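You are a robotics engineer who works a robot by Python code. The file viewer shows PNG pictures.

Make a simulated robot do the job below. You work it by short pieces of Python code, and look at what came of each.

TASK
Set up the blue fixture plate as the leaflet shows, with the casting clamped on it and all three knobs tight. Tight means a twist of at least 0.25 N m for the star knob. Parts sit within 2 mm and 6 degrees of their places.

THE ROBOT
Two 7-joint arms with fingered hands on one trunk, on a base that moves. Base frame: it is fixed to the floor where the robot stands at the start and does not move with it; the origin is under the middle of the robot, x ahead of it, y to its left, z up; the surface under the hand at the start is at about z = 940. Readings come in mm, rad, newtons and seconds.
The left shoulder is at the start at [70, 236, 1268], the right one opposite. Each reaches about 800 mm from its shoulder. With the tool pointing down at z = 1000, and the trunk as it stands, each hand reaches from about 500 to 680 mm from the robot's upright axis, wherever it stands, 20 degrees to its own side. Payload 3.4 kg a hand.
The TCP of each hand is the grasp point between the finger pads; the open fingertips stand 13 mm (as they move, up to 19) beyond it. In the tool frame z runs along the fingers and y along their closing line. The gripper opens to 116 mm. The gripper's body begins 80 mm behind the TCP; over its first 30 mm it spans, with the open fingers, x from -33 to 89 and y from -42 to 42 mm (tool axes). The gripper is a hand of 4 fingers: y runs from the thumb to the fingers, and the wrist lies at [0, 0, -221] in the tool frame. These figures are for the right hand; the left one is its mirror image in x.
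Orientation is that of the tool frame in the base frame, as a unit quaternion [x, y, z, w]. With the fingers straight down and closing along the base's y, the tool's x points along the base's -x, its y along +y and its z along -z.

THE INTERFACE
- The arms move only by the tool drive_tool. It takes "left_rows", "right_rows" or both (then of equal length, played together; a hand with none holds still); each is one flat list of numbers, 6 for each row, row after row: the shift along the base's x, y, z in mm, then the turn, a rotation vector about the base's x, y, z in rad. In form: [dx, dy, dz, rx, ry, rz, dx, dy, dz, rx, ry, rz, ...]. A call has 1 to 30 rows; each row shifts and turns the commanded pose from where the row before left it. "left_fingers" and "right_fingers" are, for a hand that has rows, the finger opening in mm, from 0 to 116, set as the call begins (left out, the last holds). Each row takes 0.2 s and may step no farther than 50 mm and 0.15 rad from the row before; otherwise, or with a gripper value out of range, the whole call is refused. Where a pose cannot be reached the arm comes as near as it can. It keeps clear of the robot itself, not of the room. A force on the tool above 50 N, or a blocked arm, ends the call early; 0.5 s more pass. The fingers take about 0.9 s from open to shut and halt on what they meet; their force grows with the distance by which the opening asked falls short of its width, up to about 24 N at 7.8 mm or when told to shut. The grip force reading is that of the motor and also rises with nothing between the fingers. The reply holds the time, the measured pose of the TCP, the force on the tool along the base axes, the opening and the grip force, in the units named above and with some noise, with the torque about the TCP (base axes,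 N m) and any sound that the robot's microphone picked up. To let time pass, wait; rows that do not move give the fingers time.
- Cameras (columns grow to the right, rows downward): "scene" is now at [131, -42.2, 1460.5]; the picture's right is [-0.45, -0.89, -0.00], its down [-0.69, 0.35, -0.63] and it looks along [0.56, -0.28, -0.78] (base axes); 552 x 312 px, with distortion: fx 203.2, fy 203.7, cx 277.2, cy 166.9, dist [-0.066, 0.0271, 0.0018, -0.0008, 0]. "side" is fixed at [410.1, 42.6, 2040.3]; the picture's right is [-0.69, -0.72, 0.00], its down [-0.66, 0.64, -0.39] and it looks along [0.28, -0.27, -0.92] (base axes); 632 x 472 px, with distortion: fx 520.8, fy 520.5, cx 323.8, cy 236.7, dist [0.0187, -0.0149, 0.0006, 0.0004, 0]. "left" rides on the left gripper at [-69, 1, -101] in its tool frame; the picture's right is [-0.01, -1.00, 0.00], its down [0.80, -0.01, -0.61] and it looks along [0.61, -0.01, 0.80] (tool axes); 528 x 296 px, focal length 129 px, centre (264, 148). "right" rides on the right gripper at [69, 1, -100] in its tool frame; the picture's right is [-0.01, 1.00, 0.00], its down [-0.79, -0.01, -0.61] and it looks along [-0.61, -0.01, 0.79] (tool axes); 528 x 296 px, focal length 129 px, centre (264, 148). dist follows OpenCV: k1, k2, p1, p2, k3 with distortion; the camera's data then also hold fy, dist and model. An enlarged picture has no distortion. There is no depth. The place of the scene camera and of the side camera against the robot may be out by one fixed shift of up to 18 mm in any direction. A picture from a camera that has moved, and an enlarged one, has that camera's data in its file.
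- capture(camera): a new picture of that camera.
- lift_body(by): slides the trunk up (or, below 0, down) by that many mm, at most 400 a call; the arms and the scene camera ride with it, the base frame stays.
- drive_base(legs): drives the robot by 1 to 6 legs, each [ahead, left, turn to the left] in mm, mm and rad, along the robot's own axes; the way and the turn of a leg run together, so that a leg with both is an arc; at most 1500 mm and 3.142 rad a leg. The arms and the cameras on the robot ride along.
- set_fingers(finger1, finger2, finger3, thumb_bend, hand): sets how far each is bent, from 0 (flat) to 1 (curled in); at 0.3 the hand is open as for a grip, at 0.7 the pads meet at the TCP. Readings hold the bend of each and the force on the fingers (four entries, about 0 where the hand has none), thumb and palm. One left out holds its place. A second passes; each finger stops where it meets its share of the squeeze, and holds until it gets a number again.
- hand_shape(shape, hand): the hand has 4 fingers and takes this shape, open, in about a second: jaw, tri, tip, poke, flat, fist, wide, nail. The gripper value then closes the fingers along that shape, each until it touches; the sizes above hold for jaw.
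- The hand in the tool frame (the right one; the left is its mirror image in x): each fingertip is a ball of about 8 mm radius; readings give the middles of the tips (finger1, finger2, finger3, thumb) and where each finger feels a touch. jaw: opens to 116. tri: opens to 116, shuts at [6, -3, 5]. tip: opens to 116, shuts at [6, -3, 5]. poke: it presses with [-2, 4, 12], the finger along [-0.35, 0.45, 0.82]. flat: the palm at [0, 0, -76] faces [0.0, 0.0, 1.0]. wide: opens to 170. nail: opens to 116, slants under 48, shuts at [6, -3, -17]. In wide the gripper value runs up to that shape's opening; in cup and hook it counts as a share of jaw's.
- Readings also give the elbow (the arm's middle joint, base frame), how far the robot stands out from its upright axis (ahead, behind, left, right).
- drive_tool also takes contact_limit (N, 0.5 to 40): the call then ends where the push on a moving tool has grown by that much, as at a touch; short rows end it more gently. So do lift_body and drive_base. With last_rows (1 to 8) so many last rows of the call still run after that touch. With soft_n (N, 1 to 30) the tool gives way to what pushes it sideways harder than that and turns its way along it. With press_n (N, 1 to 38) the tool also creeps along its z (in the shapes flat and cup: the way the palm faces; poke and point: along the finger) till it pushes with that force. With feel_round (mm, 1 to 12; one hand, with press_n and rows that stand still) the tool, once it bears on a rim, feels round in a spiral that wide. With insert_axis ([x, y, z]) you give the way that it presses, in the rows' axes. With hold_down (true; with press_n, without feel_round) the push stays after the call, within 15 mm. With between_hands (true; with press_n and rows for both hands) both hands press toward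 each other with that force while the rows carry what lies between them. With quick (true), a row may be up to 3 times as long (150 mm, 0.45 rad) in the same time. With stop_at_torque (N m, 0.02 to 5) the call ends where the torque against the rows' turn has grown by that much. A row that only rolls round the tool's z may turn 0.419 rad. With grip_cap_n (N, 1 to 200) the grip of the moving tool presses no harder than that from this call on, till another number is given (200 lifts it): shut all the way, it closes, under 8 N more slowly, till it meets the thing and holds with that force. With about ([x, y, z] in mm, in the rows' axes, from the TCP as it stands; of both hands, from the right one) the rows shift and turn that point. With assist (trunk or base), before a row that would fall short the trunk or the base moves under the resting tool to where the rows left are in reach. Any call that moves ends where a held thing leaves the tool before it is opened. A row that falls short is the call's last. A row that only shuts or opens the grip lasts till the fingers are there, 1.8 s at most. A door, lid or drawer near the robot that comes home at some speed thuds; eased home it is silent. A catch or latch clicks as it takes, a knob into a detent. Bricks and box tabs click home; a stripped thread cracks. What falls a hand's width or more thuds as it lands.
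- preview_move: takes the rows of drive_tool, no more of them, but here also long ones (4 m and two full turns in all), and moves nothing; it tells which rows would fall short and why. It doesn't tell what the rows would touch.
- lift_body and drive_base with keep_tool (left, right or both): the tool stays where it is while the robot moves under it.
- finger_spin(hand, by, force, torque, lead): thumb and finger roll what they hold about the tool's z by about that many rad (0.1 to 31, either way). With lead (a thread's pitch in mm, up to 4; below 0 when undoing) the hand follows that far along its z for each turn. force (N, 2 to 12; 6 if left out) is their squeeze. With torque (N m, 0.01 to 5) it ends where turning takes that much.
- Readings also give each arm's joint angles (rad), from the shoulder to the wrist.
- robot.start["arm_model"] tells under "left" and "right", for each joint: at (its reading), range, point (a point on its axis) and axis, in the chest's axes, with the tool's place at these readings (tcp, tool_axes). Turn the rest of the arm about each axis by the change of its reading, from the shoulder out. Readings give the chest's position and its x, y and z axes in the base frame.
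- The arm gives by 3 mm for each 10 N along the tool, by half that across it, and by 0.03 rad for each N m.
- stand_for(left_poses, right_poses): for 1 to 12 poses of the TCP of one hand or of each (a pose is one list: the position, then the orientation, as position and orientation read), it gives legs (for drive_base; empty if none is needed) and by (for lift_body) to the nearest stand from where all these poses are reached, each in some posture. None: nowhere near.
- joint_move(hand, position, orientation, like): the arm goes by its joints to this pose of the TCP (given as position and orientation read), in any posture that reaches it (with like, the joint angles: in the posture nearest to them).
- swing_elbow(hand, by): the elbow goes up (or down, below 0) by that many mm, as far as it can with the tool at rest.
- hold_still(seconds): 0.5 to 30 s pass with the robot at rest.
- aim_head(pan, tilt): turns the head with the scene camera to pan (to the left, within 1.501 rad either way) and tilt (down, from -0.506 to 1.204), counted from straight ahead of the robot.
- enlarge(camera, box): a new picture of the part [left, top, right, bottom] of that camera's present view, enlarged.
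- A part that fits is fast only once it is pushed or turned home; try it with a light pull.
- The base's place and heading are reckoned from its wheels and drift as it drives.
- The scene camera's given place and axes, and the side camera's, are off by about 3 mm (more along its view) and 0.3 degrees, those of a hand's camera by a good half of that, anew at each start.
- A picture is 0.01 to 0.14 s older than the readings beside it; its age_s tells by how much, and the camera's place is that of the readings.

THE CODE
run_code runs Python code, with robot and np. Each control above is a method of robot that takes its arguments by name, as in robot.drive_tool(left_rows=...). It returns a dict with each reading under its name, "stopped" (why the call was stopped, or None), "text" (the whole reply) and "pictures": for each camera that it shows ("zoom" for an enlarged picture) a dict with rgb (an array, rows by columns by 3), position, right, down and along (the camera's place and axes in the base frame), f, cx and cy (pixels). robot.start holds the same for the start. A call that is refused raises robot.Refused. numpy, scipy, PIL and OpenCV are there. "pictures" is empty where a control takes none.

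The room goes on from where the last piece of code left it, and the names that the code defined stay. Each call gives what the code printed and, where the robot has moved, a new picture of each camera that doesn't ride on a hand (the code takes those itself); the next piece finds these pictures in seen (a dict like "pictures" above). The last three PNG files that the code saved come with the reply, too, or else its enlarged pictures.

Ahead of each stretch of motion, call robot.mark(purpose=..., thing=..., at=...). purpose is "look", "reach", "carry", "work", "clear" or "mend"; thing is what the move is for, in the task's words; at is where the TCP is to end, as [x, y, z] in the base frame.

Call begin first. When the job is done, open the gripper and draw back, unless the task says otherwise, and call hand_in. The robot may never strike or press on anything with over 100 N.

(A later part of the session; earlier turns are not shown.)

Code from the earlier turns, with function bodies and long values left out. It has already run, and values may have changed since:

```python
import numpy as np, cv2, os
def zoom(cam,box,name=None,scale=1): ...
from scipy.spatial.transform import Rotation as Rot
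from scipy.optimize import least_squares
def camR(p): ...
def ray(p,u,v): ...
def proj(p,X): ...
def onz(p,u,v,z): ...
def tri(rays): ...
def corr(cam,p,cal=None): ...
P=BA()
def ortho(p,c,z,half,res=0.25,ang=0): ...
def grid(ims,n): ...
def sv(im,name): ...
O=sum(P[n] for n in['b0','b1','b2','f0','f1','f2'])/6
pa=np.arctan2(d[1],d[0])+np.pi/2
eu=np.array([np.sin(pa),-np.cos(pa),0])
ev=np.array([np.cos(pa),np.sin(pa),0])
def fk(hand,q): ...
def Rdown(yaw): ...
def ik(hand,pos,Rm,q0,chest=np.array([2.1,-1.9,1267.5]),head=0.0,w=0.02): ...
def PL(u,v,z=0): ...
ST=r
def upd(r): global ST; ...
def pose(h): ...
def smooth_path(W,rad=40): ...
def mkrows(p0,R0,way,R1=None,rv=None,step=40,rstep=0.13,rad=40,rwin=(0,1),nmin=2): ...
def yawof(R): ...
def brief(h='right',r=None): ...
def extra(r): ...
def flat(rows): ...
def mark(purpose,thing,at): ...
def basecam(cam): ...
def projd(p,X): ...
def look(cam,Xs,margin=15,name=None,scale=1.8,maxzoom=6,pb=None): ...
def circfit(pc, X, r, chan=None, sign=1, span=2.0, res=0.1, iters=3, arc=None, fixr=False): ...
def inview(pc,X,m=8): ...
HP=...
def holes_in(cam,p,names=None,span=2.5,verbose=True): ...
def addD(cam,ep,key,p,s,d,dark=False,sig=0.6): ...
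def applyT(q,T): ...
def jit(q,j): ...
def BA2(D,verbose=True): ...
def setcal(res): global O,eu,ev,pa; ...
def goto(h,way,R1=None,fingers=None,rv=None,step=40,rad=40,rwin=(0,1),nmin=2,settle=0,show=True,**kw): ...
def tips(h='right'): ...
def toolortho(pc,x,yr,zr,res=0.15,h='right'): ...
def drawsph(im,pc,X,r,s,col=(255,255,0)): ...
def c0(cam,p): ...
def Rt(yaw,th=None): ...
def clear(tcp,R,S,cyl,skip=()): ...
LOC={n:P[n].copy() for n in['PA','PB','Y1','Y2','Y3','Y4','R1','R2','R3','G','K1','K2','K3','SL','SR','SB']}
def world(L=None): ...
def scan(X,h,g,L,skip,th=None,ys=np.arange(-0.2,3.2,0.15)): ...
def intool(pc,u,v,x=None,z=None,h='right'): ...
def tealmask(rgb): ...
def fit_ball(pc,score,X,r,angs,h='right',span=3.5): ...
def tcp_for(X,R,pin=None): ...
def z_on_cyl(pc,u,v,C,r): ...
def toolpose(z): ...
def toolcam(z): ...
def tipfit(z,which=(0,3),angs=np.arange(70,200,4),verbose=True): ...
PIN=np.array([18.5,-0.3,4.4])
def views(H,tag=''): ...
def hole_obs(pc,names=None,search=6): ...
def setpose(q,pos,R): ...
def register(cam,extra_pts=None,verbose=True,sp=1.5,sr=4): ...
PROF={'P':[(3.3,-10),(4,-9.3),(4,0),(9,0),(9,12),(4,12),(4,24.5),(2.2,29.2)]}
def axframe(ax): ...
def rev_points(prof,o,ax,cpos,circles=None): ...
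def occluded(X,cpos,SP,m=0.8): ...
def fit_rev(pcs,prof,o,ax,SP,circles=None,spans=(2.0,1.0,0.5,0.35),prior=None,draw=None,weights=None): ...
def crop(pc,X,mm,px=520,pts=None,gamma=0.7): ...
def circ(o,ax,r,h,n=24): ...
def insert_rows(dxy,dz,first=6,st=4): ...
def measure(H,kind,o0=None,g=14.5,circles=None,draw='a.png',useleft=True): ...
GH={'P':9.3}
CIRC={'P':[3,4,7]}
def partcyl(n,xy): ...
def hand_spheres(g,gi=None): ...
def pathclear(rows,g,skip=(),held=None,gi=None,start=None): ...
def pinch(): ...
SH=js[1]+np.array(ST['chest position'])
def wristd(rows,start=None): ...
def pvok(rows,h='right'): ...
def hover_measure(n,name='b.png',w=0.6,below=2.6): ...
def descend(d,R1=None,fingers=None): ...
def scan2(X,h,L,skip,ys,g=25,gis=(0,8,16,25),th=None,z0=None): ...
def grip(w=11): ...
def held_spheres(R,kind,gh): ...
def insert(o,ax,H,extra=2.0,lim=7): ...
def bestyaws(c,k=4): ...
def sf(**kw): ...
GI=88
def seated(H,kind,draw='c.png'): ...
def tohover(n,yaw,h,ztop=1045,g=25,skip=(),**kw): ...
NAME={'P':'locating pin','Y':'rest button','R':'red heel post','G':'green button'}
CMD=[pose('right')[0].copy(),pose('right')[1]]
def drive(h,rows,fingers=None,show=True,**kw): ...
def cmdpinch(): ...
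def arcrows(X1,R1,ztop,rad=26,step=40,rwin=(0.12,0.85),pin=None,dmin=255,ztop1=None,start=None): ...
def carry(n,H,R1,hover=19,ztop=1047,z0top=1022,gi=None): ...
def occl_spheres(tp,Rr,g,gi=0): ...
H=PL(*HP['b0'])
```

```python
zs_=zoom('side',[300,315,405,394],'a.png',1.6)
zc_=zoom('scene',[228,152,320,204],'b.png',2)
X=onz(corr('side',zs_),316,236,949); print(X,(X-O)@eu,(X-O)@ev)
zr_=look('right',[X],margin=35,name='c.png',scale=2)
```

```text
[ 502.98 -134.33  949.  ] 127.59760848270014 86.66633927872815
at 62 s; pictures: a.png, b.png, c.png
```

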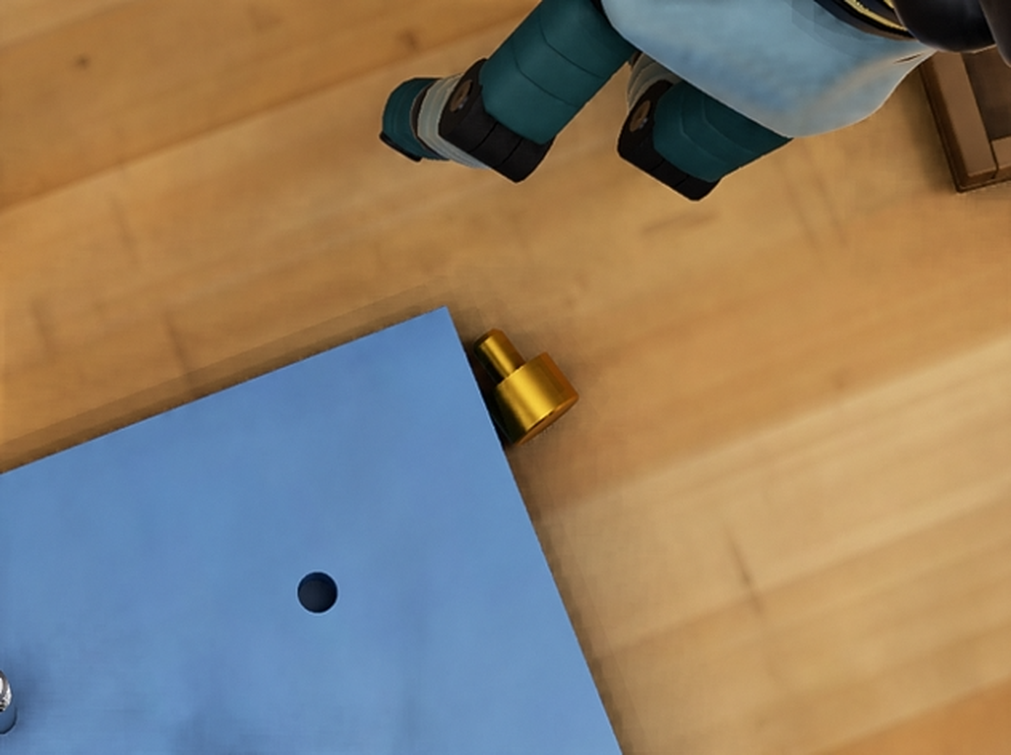

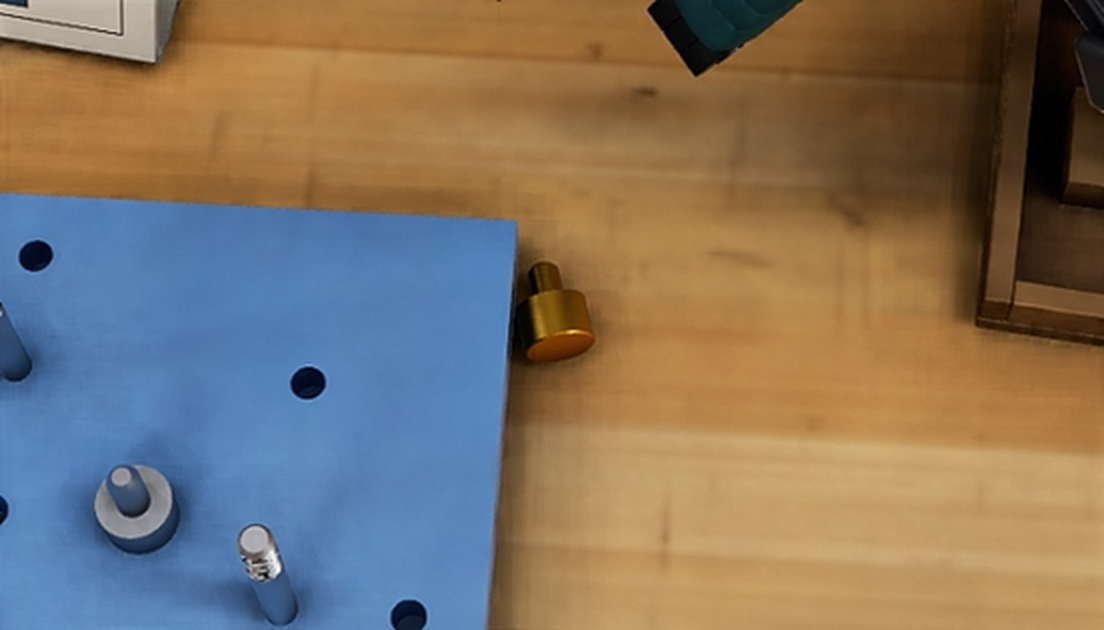

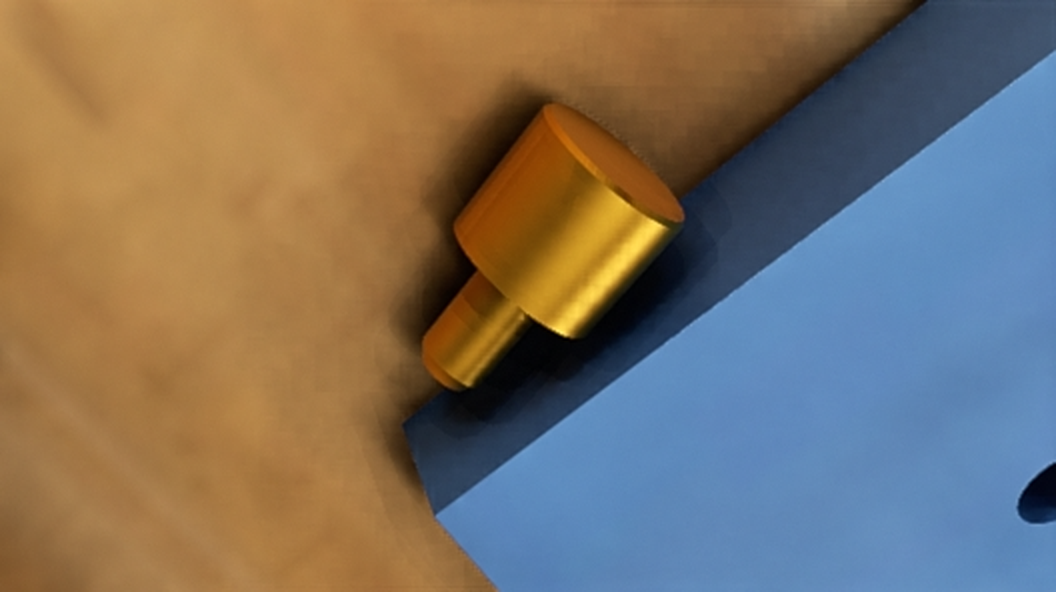

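```python
fs_=register('side',verbose=True,sp=2,sr=2); pcs_=fs_(zs_)
for uv in[(447,306),(621,752),(0,473)]:
    X=onz(pcs_,uv[0]/1.6,uv[1]/1.6,960.05); print('plate edge',(X-O)@eu,(X-O)@ev)
fc_=register('scene'); pcc_=fc_(zc_); pcr_=corr('right',zr_)
top,e1=tri([ray(pcs_,549/1.6,418/1.6),ray(pcc_,560/2,346/2)]); tip,e2=tri([ray(pcs_,484/1.6,335/1.6),ray(pcc_,543/2,267/2)])
print(top,e1,tip,e2)
def fit_lying(pcs,o,psi,draw='a.png',z0=949.):
    prof=PROF['Y']; ims=[cv2.GaussianBlur(np.asarray(pc['rgb']).astype(np.float32),(0,0),0.7) for pc in pcs]
    x=np.r_[o,psi]
    for span in(2.5,1.2,0.6,0.4):
        ax=np.array([np.cos(x[3]),np.sin(x[3]),0]); M=np.stack(axframe(ax+[1e-6,0,1e-6]),1); data=[]
        Rz=Rot.from_rotvec([0,0,x[3]]).as_matrix()
        for pc,im in zip(pcs,ims):
            loc=rev_points(prof,x[:3],ax+[1e-6,0,1e-6],pc['position'],[0,3,4]); L=loc[:,:3]@M.T; T=loc[:,3:]@M.T; X=x[:3]+L
            uv=proj(pc,X); tn=proj(pc,X+0.2*T)-uv; tn/=np.linalg.norm(tn,axis=1)[:,None]; nn=np.stack([-tn[:,1],tn[:,0]],1)
            sc=pc['f']/((x[:3]-pc['position'])@pc['along']); sp=max(span*sc,1.6); ss=np.arange(-sp,sp+.01,0.125); Q=uv[:,None]+nn[:,None]*ss[None,:,None]-0.5
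            samp=lambda Q:cv2.remap(im,Q[...,0].astype(np.float32),Q[...,1].astype(np.float32),cv2.INTER_CUBIC)
            gr=np.linalg.norm(samp(Q+nn[:,None]*.6)-samp(Q-nn[:,None]*.6),axis=2); j=(gr*np.exp(-0.5*(ss/sp)**2)).argmax(1); st=gr[np.arange(len(j)),j]; ok=(st>3)&(j>0)&(j<len(ss)-1)
            data.append((pc,(L@Rz)[ok],(uv+nn*ss[j][:,None])[ok],nn[ok]))
        f=lambda x:np.concatenate([((proj(pc,x[:3]+L@Rot.from_rotvec([0,0,x[3]]).as_matrix().T)-e)*nn).sum(1)/0.5 for pc,L,e,nn in data]+[[(x[2]-z0)/0.3]])
        x=least_squares(f,x,loss='cauchy',f_scale=1 if span<2 else 3,x_scale=[1,1,1,.05]).x
    ax=np.array([np.cos(x[3]),np.sin(x[3]),0]); o=x[:3]
    pts=circ(o,ax+[1e-6,0,1e-6],9,0)+circ(o,ax+[1e-6,0,1e-6],9,11.4)+circ(o,ax+[1e-6,0,1e-6],4,-9,12)+circ(o,ax+[1e-6,0,1e-6],2.5,-11,8)
    sv(grid([crop(pc,o,40,400,pts) for pc in pcs],len(pcs)),draw); return o,ax
a0=top-tip; oL,axL=fit_lying([pcs_,pcc_],np.r_[((top+tip)/2)[:2],949],np.arctan2(a0[1],a0[0]))
UV=lambda X:np.array([(X-O)@eu,(X-O)@ev,X[2]])
print('shoulder',UV(oL),'top',UV(oL+12*axL),'tip',UV(oL-11*axL),'axis angle',np.arctan2(axL[1],axL[0]))
FAR=np.array([-19.2,-0.3,4.4]); qc=np.array(ST['right_joint angles']); ch=np.array(ST['chest position'])
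for yaw in(2.4,2.73,3.1,3.5,3.9,4.3):
    R=Rt(yaw,np.radians(-80)); p=PL(36,-20,11)-R.apply(FAR)
    best=None
    for q0 in([0.8,0.75,-1.2,2.0,-2.3,1.6,0.],[0.3,0.9,-0.5,2.0,-1.5,1.2,-1.],[0.,1.2,0,2.,0,1.,-1.],[0.3,0.5,-1.2,2.,1.5,-1.2,0.]):
        q,e=ik('right',p,R.as_matrix(),np.array(q0),chest=ch); print(yaw,q,round(e,1),'elbow',fk('right',q)[2][3]+ch)
```

```text
side reg ['HB', 'BR', 'BL', 'b1', 'b0', 'f1', 'f2', 'HL', 'HR', 'FR', 'FL'] [ 0.09  0.01 -0.39 -0.07  0.14  0.42] rms px 0.10
plate edge 120.10505414867578 103.79022681332813
plate edge 120.03495787121079 4.196718044795409
plate edge 17.28664505153222 104.28394878453355
scene reg ['HB', 'BR', 'BL', 'b0', 'b1', 'f1', 'f2', 'HL', 'HR', 'FL', 'FR'] [-0.35 -1.13  0.35  0.92 -0.09  1.12] rms px 0.09
[ 490.22 -134.53  949.03] [0.39, 0.39] [ 512.88 -137.67  947.46] [0.04, 0.04]
shoulder [129.38  85.92 948.85] top [132.64  74.37 948.85] tip [126.38  96.5  948.85] axis angle 3.0096162870938046
2.4 [ 1.41 -0.37 -2.22  1.73 -2.11  1.98  1.34] 100.1 elbow [ 460.96 -157.04 1272.79]
2.4 [ 1.41 -0.37 -2.22  1.73 -2.11  1.98  1.34] 100.1 elbow [ 460.96 -157.04 1272.79]
2.4 [-0.13 -0.37 -1.24  1.17 -1.58 -1.98 -2.97] 3.4 elbow [ 196.88 -153.43 1084.03]
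2.4 [ 1.41 -0.37 -2.22  1.73  1.03 -1.98 -1.8 ] 100.2 elbow [ 460.95 -157.04 1272.74]
2.73 [ 1.39 -0.37 -2.31  1.85 -2.42  1.98  1.2 ] 83.1 elbow [ 459.93 -158.66 1265.31]
2.73 [-0.7  -0.37 -0.89  1.47 -2.23 -1.27 -2.92] 0.0 elbow [  76.12 -157.87 1126.9 ]
2.73 [-0.62 -0.31 -0.96  1.47 -2.12 -1.34 -2.97] 0.0 elbow [  87.86 -171.01 1112.03]
2.73 [-0.6  -0.3  -0.97  1.47  1.05  1.36  0.16] 0.0 elbow [  91.02 -174.11 1108.64]
3.1 [ 1.38 -0.37 -2.45  1.97 -2.75  1.98  1.09] 57.8 elbow [ 459.51 -161.46 1258.84]
3.1 [-0.93 -0.25 -0.76  1.78 -2.5  -0.73 -2.79] 0.0 elbow [  23.41 -191.63 1156.42]
3.1 [-0.78 -0.11 -0.88  1.78 -2.2  -0.87 -2.97] 0.0 elbow [  43.33 -226.74 1123.91]
3.1 [-0.54  0.06 -1.09  1.78  1.27  1.11  0.03] 0.0 elbow [  91.54 -268.61 1085.41]
3.5 [ 1.48 -0.37 -2.49  2.16 -2.83  1.98  1.03] 51.1 elbow [ 465.75 -162.06 1284.28]
3.5 [-0.93 -0.01 -0.65  2.02 -2.61 -0.28 -2.58] 0.0 elbow [  14.31 -257.39 1147.05]
3.5 [-0.8   0.14 -0.77  2.02 -2.11 -0.41 -2.97] 0.0 elbow [  38.44 -297.08 1122.83]
3.5 [-0.41  0.42 -1.13  2.02  1.52  0.82 -0.04] 0.0 elbow [ 127.85 -364.55 1084.34]
3.9 [-0.68  0.39 -0.66  2.14 -2.83 -0.01 -2.04] 0.0 elbow [  73.75 -364.64 1112.45]
3.9 [-0.68  0.39 -0.66  2.14 -2.68 -0.01 -2.19] 0.0 elbow [  74.08 -365.01 1112.38]
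3.9 [-0.67  0.41 -0.68  2.14 -1.88 -0.03 -2.97] 0.0 elbow [  78.72 -370.   1111.37]
3.9 [-0.38  0.64 -0.97  2.14  1.65  0.34 -0.02] 0.0 elbow [ 148.3  -421.63 1105.43]
4.3 [-0.02  0.86 -1.09  2.11 -2.83 -0.07 -1.53] 0.0 elbow [ 228.91 -467.81 1130.05]
4.3 [ 0.02  0.87 -1.14  2.11 -2.47 -0.09 -1.88] 0.0 elbow [ 236.96 -470.37 1133.06]
4.3 [-0.36  0.66 -0.71  2.14 -1.57  0.27 -2.97] 5.3 elbow [ 161.19 -431.19 1108.05]
4.3 [-0.29  0.72 -0.79  2.11  1.86 -0.21 -0.08] 0.0 elbow [ 177.05 -442.57 1112.66]
at 62 s; pictures: a.png
```

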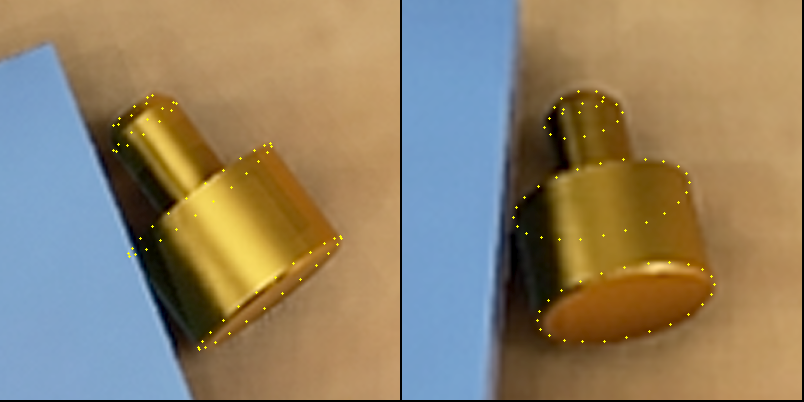

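```python
def hand_spheres(g,gi=None):
    S=[]
    for sx,gg in((18.5,g),(-19.3,g if gi is None else gi)):
        for sy in(1,-1):
            a=np.array([sx,sy*(gg/2+8),4.6]);k=np.array([sx,sy*(42+0.15*gg),-41.]);b=np.array([sx,sy*30,-80.])
            for t in np.linspace(0,1,12): S.append(np.r_[a+(k-a)*t,8+2.0*t])
            S.append(np.r_[k,12])
            for t in np.linspace(0,1,7)[1:]: S.append(np.r_[k+(b-k)*t,11.5])
    S+= [np.r_[72,0,-104,24],np.r_[0,0,-110,40]]
    return np.array(S)
def plateclear(p,R,S):
    C=p+R.apply(S[:,:3]); u=(C-O)@eu; v=(C-O)@ev
    d=np.stack([np.abs(u)-120,np.maximum(v-104,-66-v),C[:,2]-960],1); dd=np.linalg.norm(np.maximum(d,0),axis=1)+np.minimum(d.max(1),0)-S[:,3]
    return dd.min(),(C[:,2]-S[:,3]-940).min()
yaw1=pa+np.pi/2+np.radians(12); Rm=Rt(yaw1,0); M=PL(130.3,93.6); M[2]=950.3
for g in(46,30,20): print(g,plateclear(tcp_for(M,Rm,FAR),Rm,hand_spheres(g,g)),clear(tcp_for(M,Rm,FAR),Rm,hand_spheres(g,g),world()))
rows=np.vstack([arcrows(M+[0,0,26],Rm,1020,pin=FAR,rwin=(0,0.8),step=25),np.zeros((1,6))]); print(pathclear(rows,46,gi=60),pvok(rows))
mark('mend','dropped rest button',tcp_for(M,Rm,FAR))
drive('right',rows,fingers=46,grip_cap_n=6)
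print(ST['right_fingertips'])
z=look('right',[M,M+[0,0,26]],margin=36,name='a.png',scale=2); tipfit(z,(1,2))
fr=register('right'); pc=fr(z); tp,Rr=toolpose(z)
def true_tool(pc):
    q=toolcam(dict(pc)); Rt_=Rot.from_matrix(camR(pc))*Rot.from_matrix(camR(q)).inv(); return pc['position']-Rt_.apply(q['position']),Rt_
tp,Rr=true_tool(pc); print('far pinch',UV(tp+Rr.apply(FAR)),'yaw',yawof(Rr),yaw1,'read',UV(pose('right')[0]+pose('right')[1].apply(FAR)))
```

```text
46 (np.float64(8.709821162522474), np.float64(2.099999999999909)) (np.float64(56.20738458909976), 'wall:f0')
30 (np.float64(4.996216227683902), np.float64(2.099999999999909)) (np.float64(55.39332445231889), 'wall:f0')
20 (np.float64(1.489145950361415), np.float64(2.099999999999909)) (np.float64(55.11040278521429), 'wall:f0')
arc rows 13 bow 0 wrist d 268.0 335.0
(np.float64(58.2), 'wall:f0', 13) True
  >> right joints allow a turn about the tool's z of: [1.745, -4.538]
t=65.4 right p=[ 504.7 -158.6  980.5] yaw=1.374 tilt=[-4.08  1.82] F=[-0.2, -0.3, 0.2] T=[-0.01, 0.0, -0.02] gap=46.9 grip=0.1 ff=[0.1, 0.1, 0.0, 0.0, 0.0, 0.1] stop=None
   meas-cmd [ 0.5  -0.27 -0.2 ] [1.83 4.08 1.39]
[[19.0, 31.4, 5.1], [-19.3, 31.4, 5.5], [-18.9, -31.5, 5.0], [19.3, -31.2, 3.8]]
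tip 1 [-19.3  31.4   5.5] [-17.73  31.14   6.02] 6.34 0.324
tip 2 [-18.9 -31.5   5. ] [-18.75 -31.21   5.16] 7.68 0.059
right reg ['HB', 'b0', 'b1', 'BR'] [-0.41 -0.56  0.79 -0.19  1.43 -0.91] rms px 0.03
far pinch [130.99  94.46 976.28] yaw 1.3716798639368595 1.372462466402473 read [130.36  94.13 976.12]
at 65 s; pictures: scene, side, a.png
```

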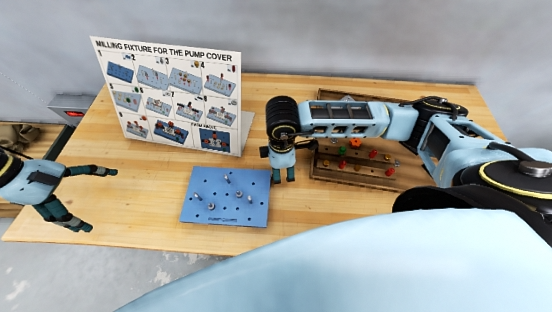

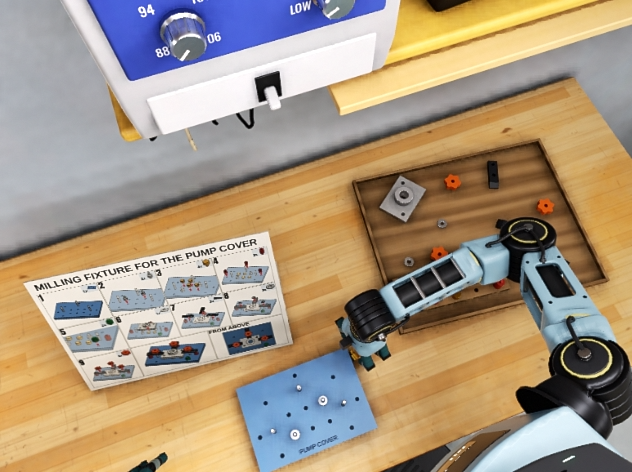

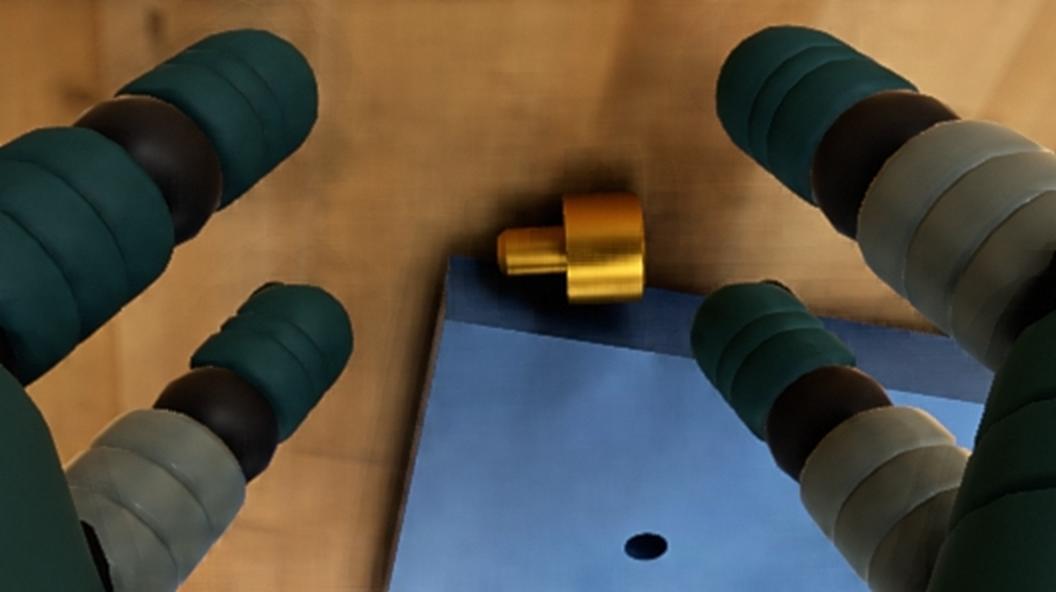

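```python
dxy=(-0.9*eu-0.7*ev)[:2]
r=drive('right',insert_rows(dxy,28),contact_limit=2.5); print(ST.get('right_touch'))
p,R=pose('right'); print(UV(p+R.apply(FAR)))
z=look('right',[M],margin=36,name='a.png',scale=2); fr=register('right'); tp,Rr=true_tool(fr(z)); print('far pinch',UV(tp+Rr.apply(FAR)))
```

```text
>> right joints allow a turn about the tool's z of: [2.094, -4.712]
t=67.5 right p=[ 503.  -158.4  954.1] yaw=1.374 tilt=[-4.08  1.82] F=[-0.1, -0.7, 2.3] T=[0.04, -0.09, -0.02] gap=46.5 grip=0.1 ff=[0.1, 0.0, 2.5, 0.0, 0.1, 0.1] stop=None
   meas-cmd [-0.91 -1.18  1.4 ] [1.83 4.08 1.39]
[None, None, [-18.8, -34.2, 14.3], None]
[130.85  92.49 949.72]
right reg ['BR'] [ 0.02 -0.14 -0.22 -0.33 -0.   -0.03] rms px 0.00
far pinch [129.77  93.76 949.71]
at 67 s; pictures: scene, side, a.png
```

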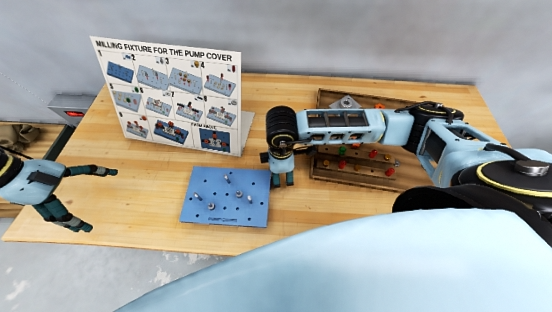

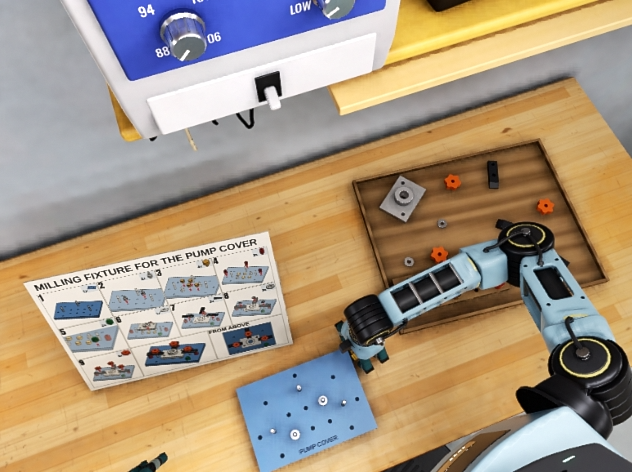

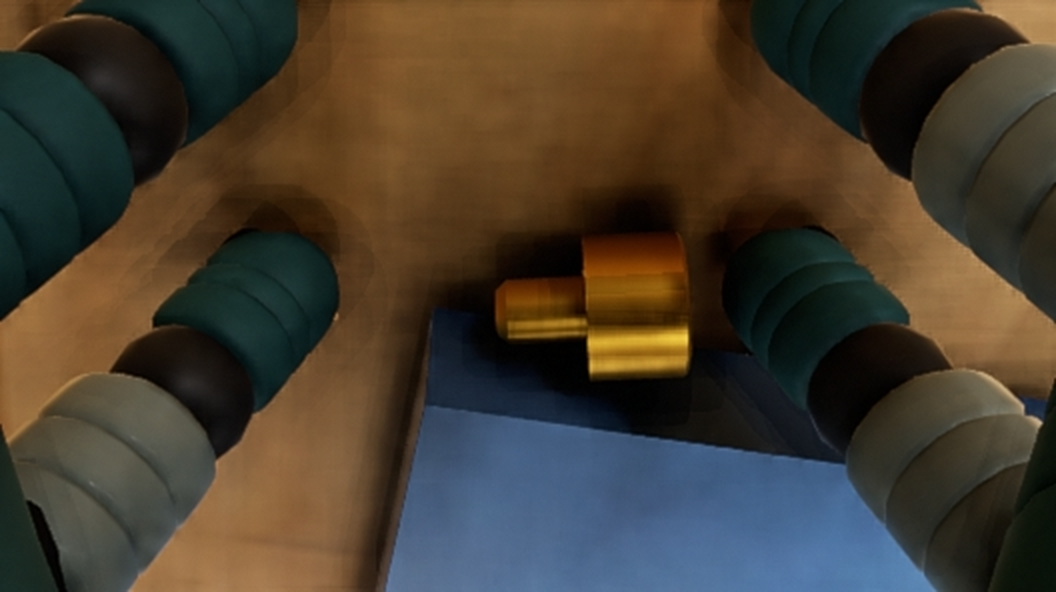

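```python
drive('right',[[0,0,1.8,0,0,0]])
drive('right',np.zeros((1,6)),fingers=17,grip_cap_n=6); print(ST.get('right_touch'),ST['right_fingertips'])
z=look('right',[M],margin=30,name='a.png',scale=2)
zs_=look('side',[M],name='b.png',scale=1.4)
```

```text
>> right joints allow a turn about the tool's z of: [1.92, -4.712]
t=67.9 right p=[ 502.9 -158.3  954.1] yaw=1.374 tilt=[-2.82  0.28] F=[0.9, -0.5, 0.6] T=[-0.01, -0.02, 0.0] gap=46.9 grip=0.1 ff=[0.0, 0.0, 0.6, 0.1, 0.1, 0.0] stop=None
   meas-cmd [-1.01 -1.08 -0.4 ] [0.28 2.82 1.39]
  >> right joints allow a turn about the tool's z of: [1.92, -4.712]
t=69.1 right p=[ 502.7 -158.2  954.5] yaw=1.375 tilt=[-5.63  0.55] F=[0.4, -0.1, -0.6] T=[-0.01, -0.01, 0.0] gap=19.3 grip=6.3 ff=[0.1, 4.9, 4.9, 0.0, 0.1, 0.0] stop=None
   meas-cmd [-1.21 -0.98 -0.  ] [0.56 5.63 2.94]
[None, [-18.2, 12.1, 4.5], [-18.3, -11.5, 4.4], None] [[18.4, 8.5, 1.6], [-19.4, 17.2, 3.4], [-19.2, -17.1, 4.6], [19.1, -13.1, 3.1]]
at 69 s; pictures: scene, side, a.png, b.png
```

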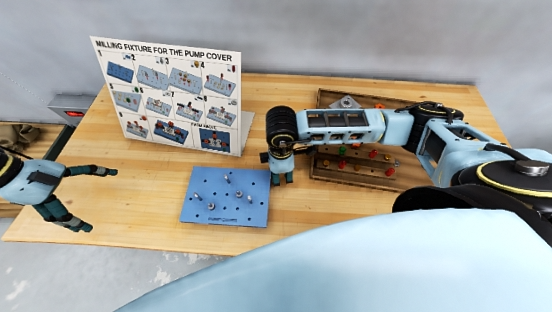

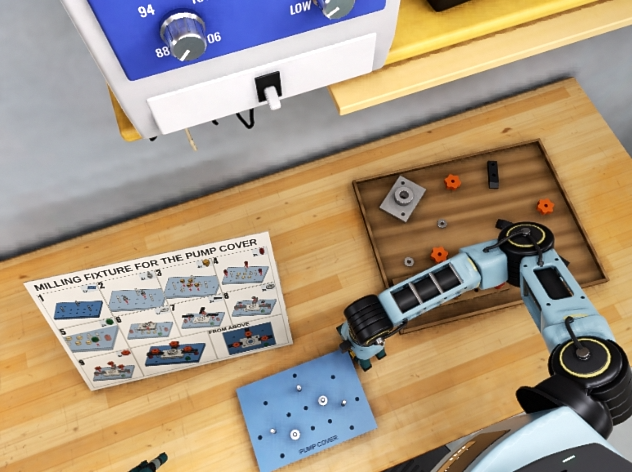

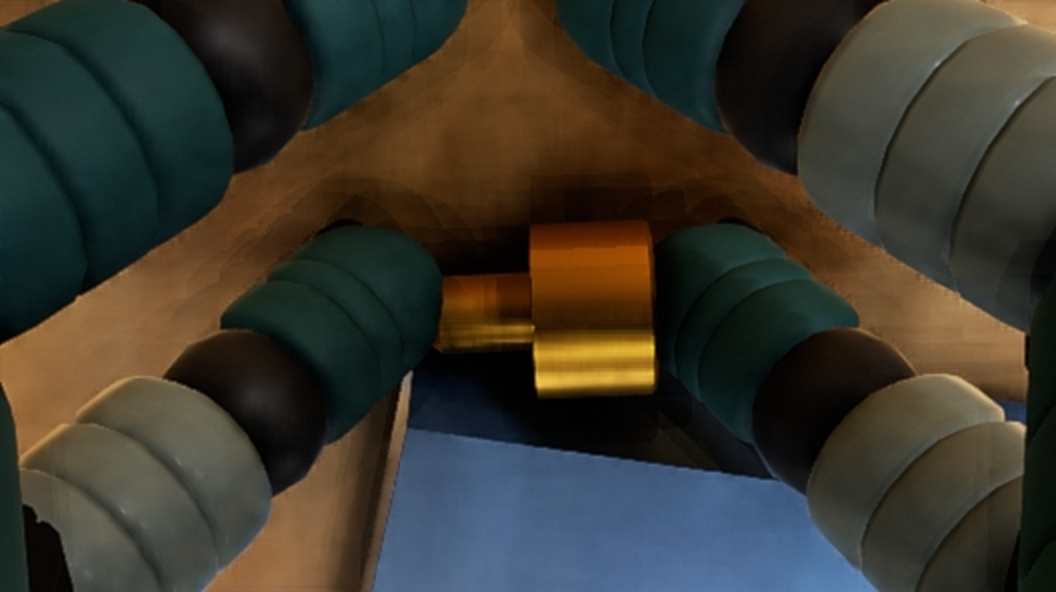

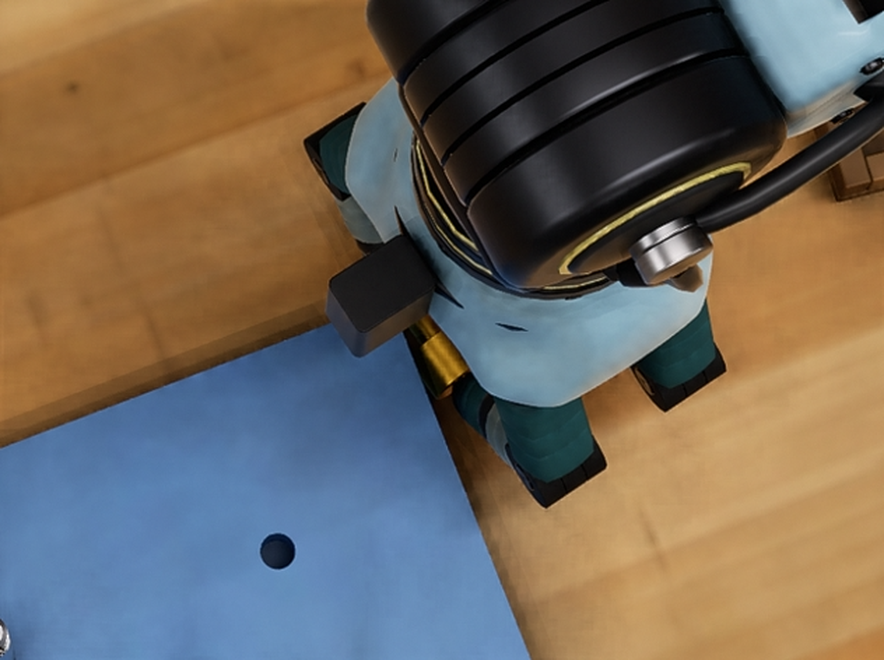

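```python
mark('mend','dropped rest button',CMD[0]+45*eu)
rows=mkrows(np.zeros(3),Rot.identity(),[4*eu+[0,0,1.5],41*eu+[0,0,1.5],45*eu+[0,0,-0.3]],step=12,rad=3)
drive('right',np.vstack([rows,np.zeros((2,6))])); print(ST.get('right_touch'))
z=look('right',[M+45*eu],margin=30,name='a.png',scale=2)
camc=np.array([np.r_[x,y,z_,1.] for x,z_ in((94,-112),(79,-90),(89,-80)) for y in(-14,14)])
for hn in('f2','f1'):
  for yaw in np.arange(-0.3,1.7,0.2):
    R=Rt(yaw,np.radians(66)); p=tcp_for(PL(*HP[hn],9),R); S=np.vstack([hand_spheres(23,23)[:-2],hand_spheres(14,0)[:-2],camc,[[0,0,-115,40]]])
    q,e=ik('right',p,R.as_matrix(),np.array([0.3,0.7,-1.0,2.0,-2.3,0.8,2.]),chest=ch)
    print(hn,round(yaw,1),'obst',np.round(clear(p,R,S,world())[0],1),clear(p,R,S,world())[1],'plate/table',np.round(plateclear(p,R,S),1),q,round(e,1),fk('right',q)[2][3]+ch)
```

```text
>> right joints allow a turn about the tool's z of: [2.094, -4.538]
t=70.8 right p=[ 487.3 -199.3  953.9] yaw=1.375 tilt=[-4.08  1.82] F=[0.8, -0.6, -0.2] T=[-0.01, -0.02, -0.02] gap=19.2 grip=6.0 ff=[0.0, 4.9, 4.9, 0.0, 0.1, 0.1] stop=None
   meas-cmd [ 1.24 -0.77 -0.3 ] [1.83 4.08 2.94]
[None, [-18.9, 11.5, 3.8], [-18.1, -11.0, 4.1], None]
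f2 -0.3 obst 3.8 SR plate/table [ 1. -2.] [-0.87 -0.37 -0.88  1.75 -2.04 -0.99 -0.04] 0.0 [  43.51 -157.93 1154.74]
f2 -0.1 obst 1.4 SR plate/table [ 1. -2.] [-1.05 -0.37 -0.79  1.9  -2.17 -0.63 -0.05] 0.0 [  16.35 -159.45 1186.34]
f2 0.1 obst -2.0 SR plate/table [ 1. -2.] [-1.12 -0.34 -0.72  2.03 -2.13 -0.34 -0.14] 0.0 [   2.72 -169.57 1199.06]
f2 0.3 obst -5.0 SR plate/table [ 1. -2.] [-1.01 -0.14 -0.7   2.14 -1.41 -0.27 -0.77] 0.0 [   4.38 -220.8  1167.51]
f2 0.5 obst -5.3 SR plate/table [ 1. -2.] [-1.09 -0.23 -0.56  2.22 -2.83  0.24  0.57] 0.0 [  -1.44 -200.45 1184.82]
f2 0.7 obst -12.2 SR plate/table [ 1. -2.] [-0.91  0.   -0.54  2.27 -2.83  0.41  0.77] 0.0 [  19.96 -264.41 1140.21]
f2 0.9 obst -7.9 SR plate/table [ 1. -2.] [-0.62  0.37 -0.62  2.29 -2.83  0.47  1.13] 0.0 [  87.67 -362.04 1102.65]
f2 1.1 obst 0.3 SR plate/table [ 1. -2.] [-0.16  0.76 -0.93  2.27 -2.83  0.39  1.55] 0.0 [ 204.36 -449.68 1114.5 ]
f2 1.3 obst -2.7 PB plate/table [ 1. -2.] [ 0.34  0.92 -1.31  2.21 -2.54  0.25  1.51] 0.0 [ 290.49 -478.02 1153.84]
f2 1.5 obst -5.2 PB plate/table [ 1. -2.] [ 0.17  0.83 -1.01  2.12 -1.72  0.52  0.6 ] 0.0 [ 270.63 -462.35 1131.13]
f1 -0.3 obst -1.6 PA plate/table [ 1. -2.] [ 0.9  -0.04 -1.59  1.83 -2.83  1.98  2.97] 155.9 [ 433.84 -239.5  1159.56]
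f1 -0.1 obst 1.0 PA plate/table [ 1. -2.] [ 0.93  0.01 -1.64  1.94 -2.83  1.95  2.97] 139.1 [ 439.31 -251.62 1164.34]
f1 0.1 obst 3.9 PA plate/table [ 1. -2.] [-1.01 -0.37 -0.78  1.91 -2.02 -0.43 -0.26] 0.0 [  22.22 -159.81 1177.98]
f1 0.3 obst 7.4 PA plate/table [ 1. -2.] [-0.96 -0.25 -0.74  2.04 -1.45 -0.28 -0.79] 0.0 [  18.84 -191.05 1162.1 ]
f1 0.5 obst -0.7 SR plate/table [ 1. -2.] [-1.07 -0.37 -0.6   2.13 -2.83  0.25  0.45] 0.1 [  12.78 -163.46 1188.24]
f1 0.7 obst -5.1 SR plate/table [-12.  -2.] [-0.9  -0.18 -0.56  2.19 -2.83  0.45  0.62] 0.0 [  27.18 -213.82 1143.02]
f1 0.9 obst -12.0 SR plate/table [-15.3  -2. ] [-0.6   0.18 -0.63  2.21 -2.83  0.55  0.99] 0.0 [  86.09 -310.28 1090.46]
f1 1.1 obst -11.8 PB:t plate/table [-16.3  -2. ] [-0.1   0.61 -0.95  2.19 -2.83  0.47  1.51] 0.0 [ 213.64 -416.03 1090.88]
f1 1.3 obst -6.9 PB:t plate/table [-18.1  -2. ] [ 0.36  0.78 -1.29  2.14 -2.54  0.33  1.52] 0.0 [ 302.58 -449.59 1130.35]
f1 1.5 obst -6.8 SR plate/table [-22.  -2.] [ 0.31  0.72 -1.13  2.05 -1.81  0.5   0.73] 0.0 [ 299.83 -439.67 1121.07]
at 71 s; pictures: scene, side, a.png
```

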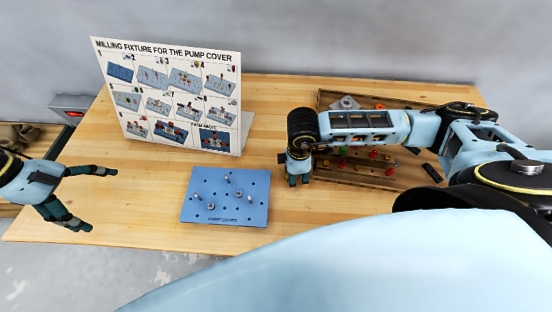

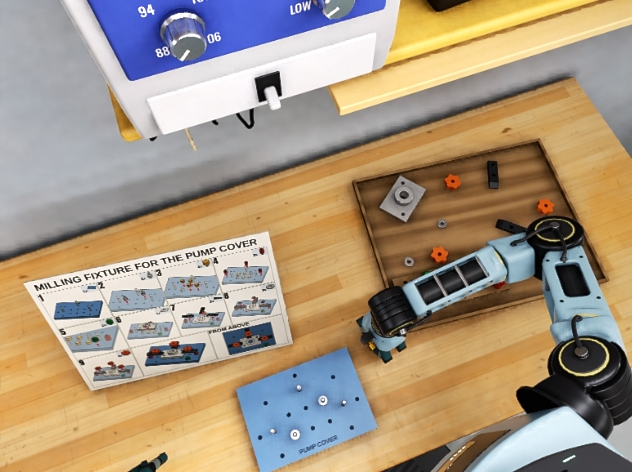

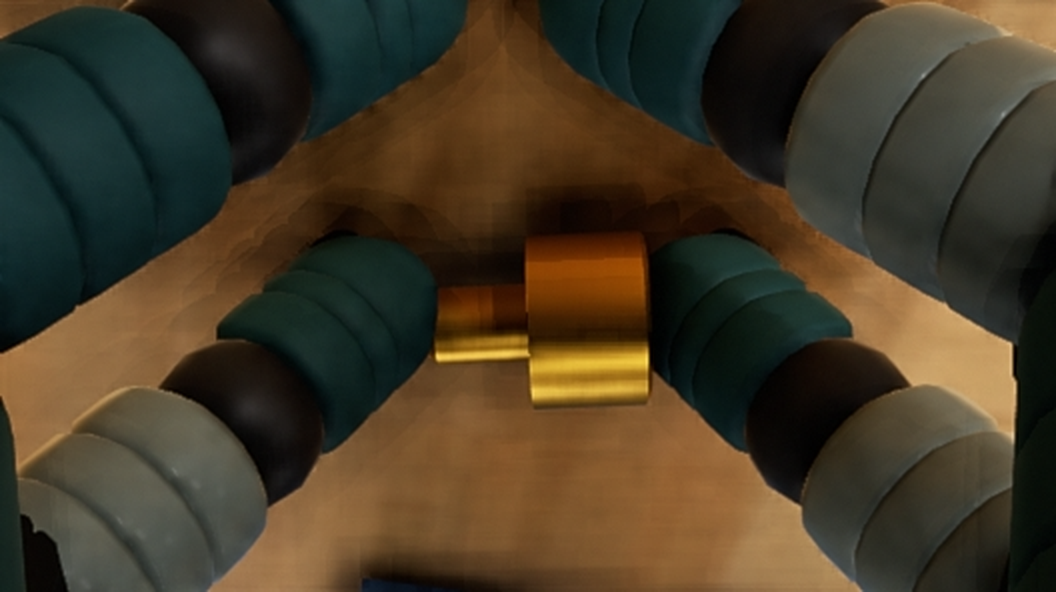

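```python
def nest(e):
    # shoulder centre relative to the hole centre: (toward camera side, up), for a stem that bears on the near rim and the far wall
    c,s=np.cos(e),np.sin(e); L=min((8.46-6.5*s)/c,(8.46-8*s)/c+2); L=min(L,11-5*c/s); sh=11-L
    return np.array([-4.23+4*s-sh*c,4*c+sh*s])
for e in(35,42,50,60,70,80,85): print(e,nest(np.radians(e)))
def nestpinch(H,yaw,e,h=6):
    a=np.array([-np.cos(yaw),-np.sin(yaw),0]); n=nest(e); return H+a*(n[0]-h*np.cos(e))+[0,0,n[1]+h*np.sin(e)]
W=world({k:v for k,v in LOC.items() if k!='Y1'})
camc=np.array([np.r_[x,y,z_,2.] for x,z_ in((94,-112),(79,-90)) for y in(-14,14)])
S=np.vstack([hand_spheres(24,24)[:-2],hand_spheres(14,0)[:-2],hand_spheres(20,12)[:-2],camc,[[0,0,-115,40],[22,0,-92,14],[22,20,-92,14],[22,-20,-92,14]]])
yy=np.arange(0.1,3.6,0.1); print('   ',' '.join('%3d'%round(y*10) for y in yy))
for hn in('f2','f1','b1','b0','FR','BR'):
    out=[]
    for yaw in yy:
        c=1e9
        for th,e in((42,42),(20,42),(0,42),(20,62),(44,85)):
            R=Rt(yaw,np.radians(th)); c=min(c,clear(tcp_for(nestpinch(PL(*HP[hn]),yaw,np.radians(e)),R),R,S,W)[0])
        out.append(c)
    print(hn,' '.join('%3.0f'%c for c in out))
```

```text
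35 [-7.79  7.37]
42 [-5.68  6.69]
50 [-4.76  6.85]
60 [-3.73  7.14]
70 [-2.61  7.24]
80 [-1.27  6.26]
85 [-0.54  3.71]
      1   2   3   4   5   6   7   8   9  10  11  12  13  14  15  16  17  18  19  20  21  22  23  24  25  26  27  28  29  30  31  32  33  34  35
f2 -11 -12 -12 -12 -12 -13 -11  -7  -5  -4  -4  -5  -7  -7  -8 -10  -9  -8  -4  -1   3   4   1  -2  -5  -9 -12 -12 -13 -11 -13 -13  -9 -10 -13
f1  -5  -4  -3  -3  -1  -2  -4  -5  -6  -5  -4  -3  -5  -6  -6  -4  -4  -1  -1  -2  -3  -4  -7  -7  -7  -8  -8  -9  -9  -9 -11 -11 -10  -7  -4
b1 -11 -12 -12 -10  -9  -9  -9 -10 -13  -9 -11 -13 -13 -13 -12 -13 -12  -9  -9  -7  -9 -11 -11 -11 -11  -9  -8  -8  -8  -8  -8  -6  -5  -3  -2
b0 -11  -8 -12 -11  -9  -8 -11 -14 -13 -14 -13 -11 -12 -11 -10  -6  -6 -10 -11 -12 -12 -11 -12 -11 -11  -9 -10 -12 -13 -13 -14 -12 -13 -13 -12
FR -12 -12 -11 -11  -8  -5  -4  -7  -9  -9  -7 -10 -10 -10 -11 -14 -13 -11  -8  -6  -4  -0   3   7  11  15  16  16  14  10   6  -2  -0  -4  -6
BR  -3  -6 -11 -11 -14 -14  -9  -9  -5  -5  -5  -2  -5  -9 -11 -12 -10  -9  -9  -9 -11 -12 -12 -11  -9  -6  -2  -2 -28 -22 -28 -22 -16 -10  -7
at 71 s; pictures: none, as the robot has not moved
```

```python
drive('right',np.zeros((2,6)),fingers=32)
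Mc=CMD[0]+CMD[1].apply(FAR); sd=np.array([np.sin(yaw1),-np.cos(yaw1),0])
Hc=Mc-5.5*sd; Hc[2]=950.; yaw2=yaw1+np.pi/2; R2m=Rt(yaw2,0)
p0=CMD[0].copy(); tg=tcp_for(Hc+[0,0,24],R2m)
rows=np.vstack([[[0,0,4,0,0,0],[0,0,9,0,0,0],[0,0,9,0,0,0]],mkrows(p0+[0,0,22],CMD[1],[tg],R2m,rstep=0.14),np.zeros((1,6))])
print(pathclear(rows,32),pvok(rows))
mark('mend','dropped rest button',tcp_for(Hc,R2m))
drive('right',rows)
z=look('right',[Hc,Hc+[0,0,24]],margin=20,name='b.png',scale=2)
zc_=look('scene',[Hc],name='c.png',scale=1.5)
```

```text
>> right joints allow a turn about the tool's z of: [2.094, -4.538]
t=72.0 right p=[ 487.2 -199.4  954. ] yaw=1.375 tilt=[-4.08  1.82] F=[-0.8, -0.1, 0.3] T=[-0.04, -0.02, 0.01] gap=32.0 grip=0.0 ff=[0.0, 0.0, 0.2, 0.0, 0.3, 0.0] stop=None
   meas-cmd [ 1.14 -0.87 -0.2 ] [1.83 4.08 2.94]
(np.float64(13.5), 'wall:f0', 8) True
  >> right joints allow a turn about the tool's z of: [3.316, -3.142]
t=76.1 right p=[ 467.1 -176.1  978.5] yaw=2.945 tilt=[-2.38 -3.79] F=[0.2, 0.1, 0.7] T=[-0.02, 0.0, 0.0] gap=32.4 grip=0.0 ff=[0.1, 0.0, 0.0, 0.0, 0.0, 0.0] stop=None
   meas-cmd [ 0.55 -0.77  0.1 ] [-3.78  2.39  1.98]
at 76 s; pictures: scene, side, b.png, c.png
```

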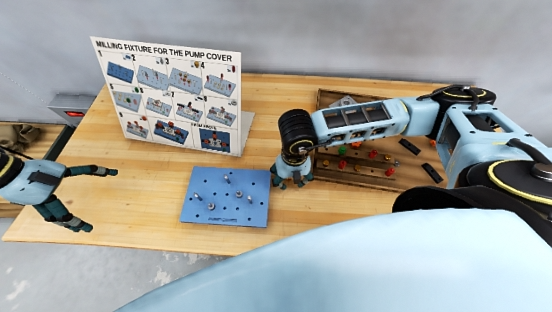

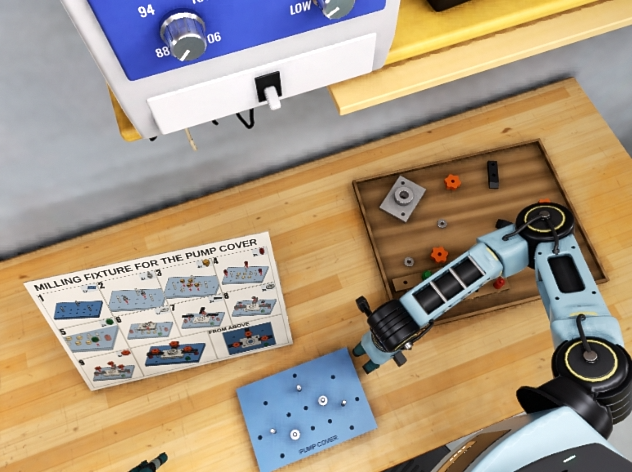

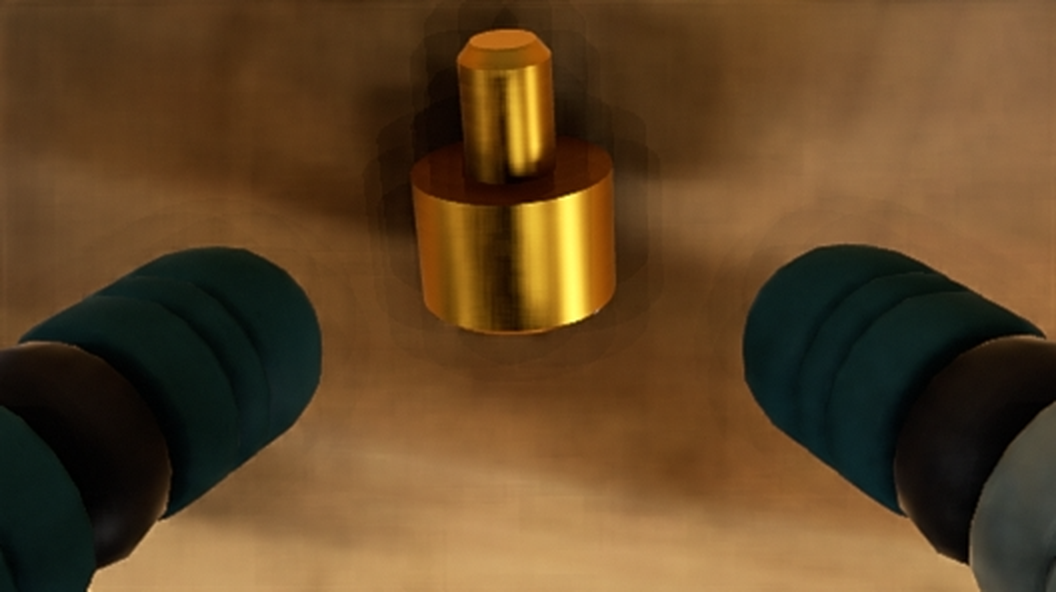

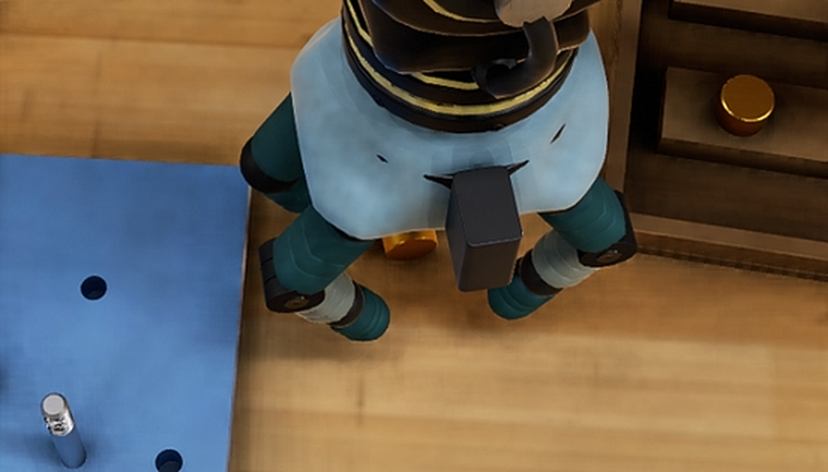

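```python
pc=corr('right',z); tp,Rr=toolpose(z)
oL,axL=fit_lying([pc],Hc-[0,0,1]+6*sd,np.arctan2(-sd[1],-sd[0]))
hc=oL+6*axL; Xp=tp+Rr.apply(PIN); print('head centre',hc,'pinch',Xp,'axis',np.arctan2(axL[1],axL[0]),'yaw',yawof(Rr)); d=hc-Xp; print(d)
r=drive('right',insert_rows(d[:2],Xp[2]-948.2),contact_limit=2.5); print(ST.get('right_touch'))
z=look('right',[hc],margin=20,name='b.png',scale=2); pc=corr('right',z); tp,Rr=toolpose(z)
oL,axL=fit_lying([pc],oL,np.arctan2(axL[1],axL[0])); print('head centre in tool',Rr.inv().apply(oL+6*axL-tp))
```

```text
head centre [ 484.9  -177.6   948.92] pinch [ 485.05 -179.23  973.74] axis 2.995133115597539 yaw 2.942971396454742
[ -0.16   1.63 -24.82]
  >> right joints allow a turn about the tool's z of: [3.491, -3.142]
  >> stopped in row 9 (right hand): the force on the tool changed by as much as was asked; the commanded pose now lies on the row's line, as far along as the tool got
t=78.8 right p=[ 467.6 -175.1  953.8] yaw=2.943 tilt=[-4.38 -3.58] F=[0.0, 0.1, 2.0] T=[0.0, -0.02, 0.04] gap=32.4 grip=0.1 ff=[0.2, 0.0, 0.1, 0.0, 1.2, 0.1] stop=stopped in row 9 (right hand): the force on the tool changed by as much as was asked; the commanded pose now lies on the row's line, as far along as the tool got
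   (resync)
[None, None, None, [17.0, -26.2, 14.4]]
head centre in tool [17.87 -0.16  4.79]
at 79 s; pictures: scene, side, b.png, a.png
```

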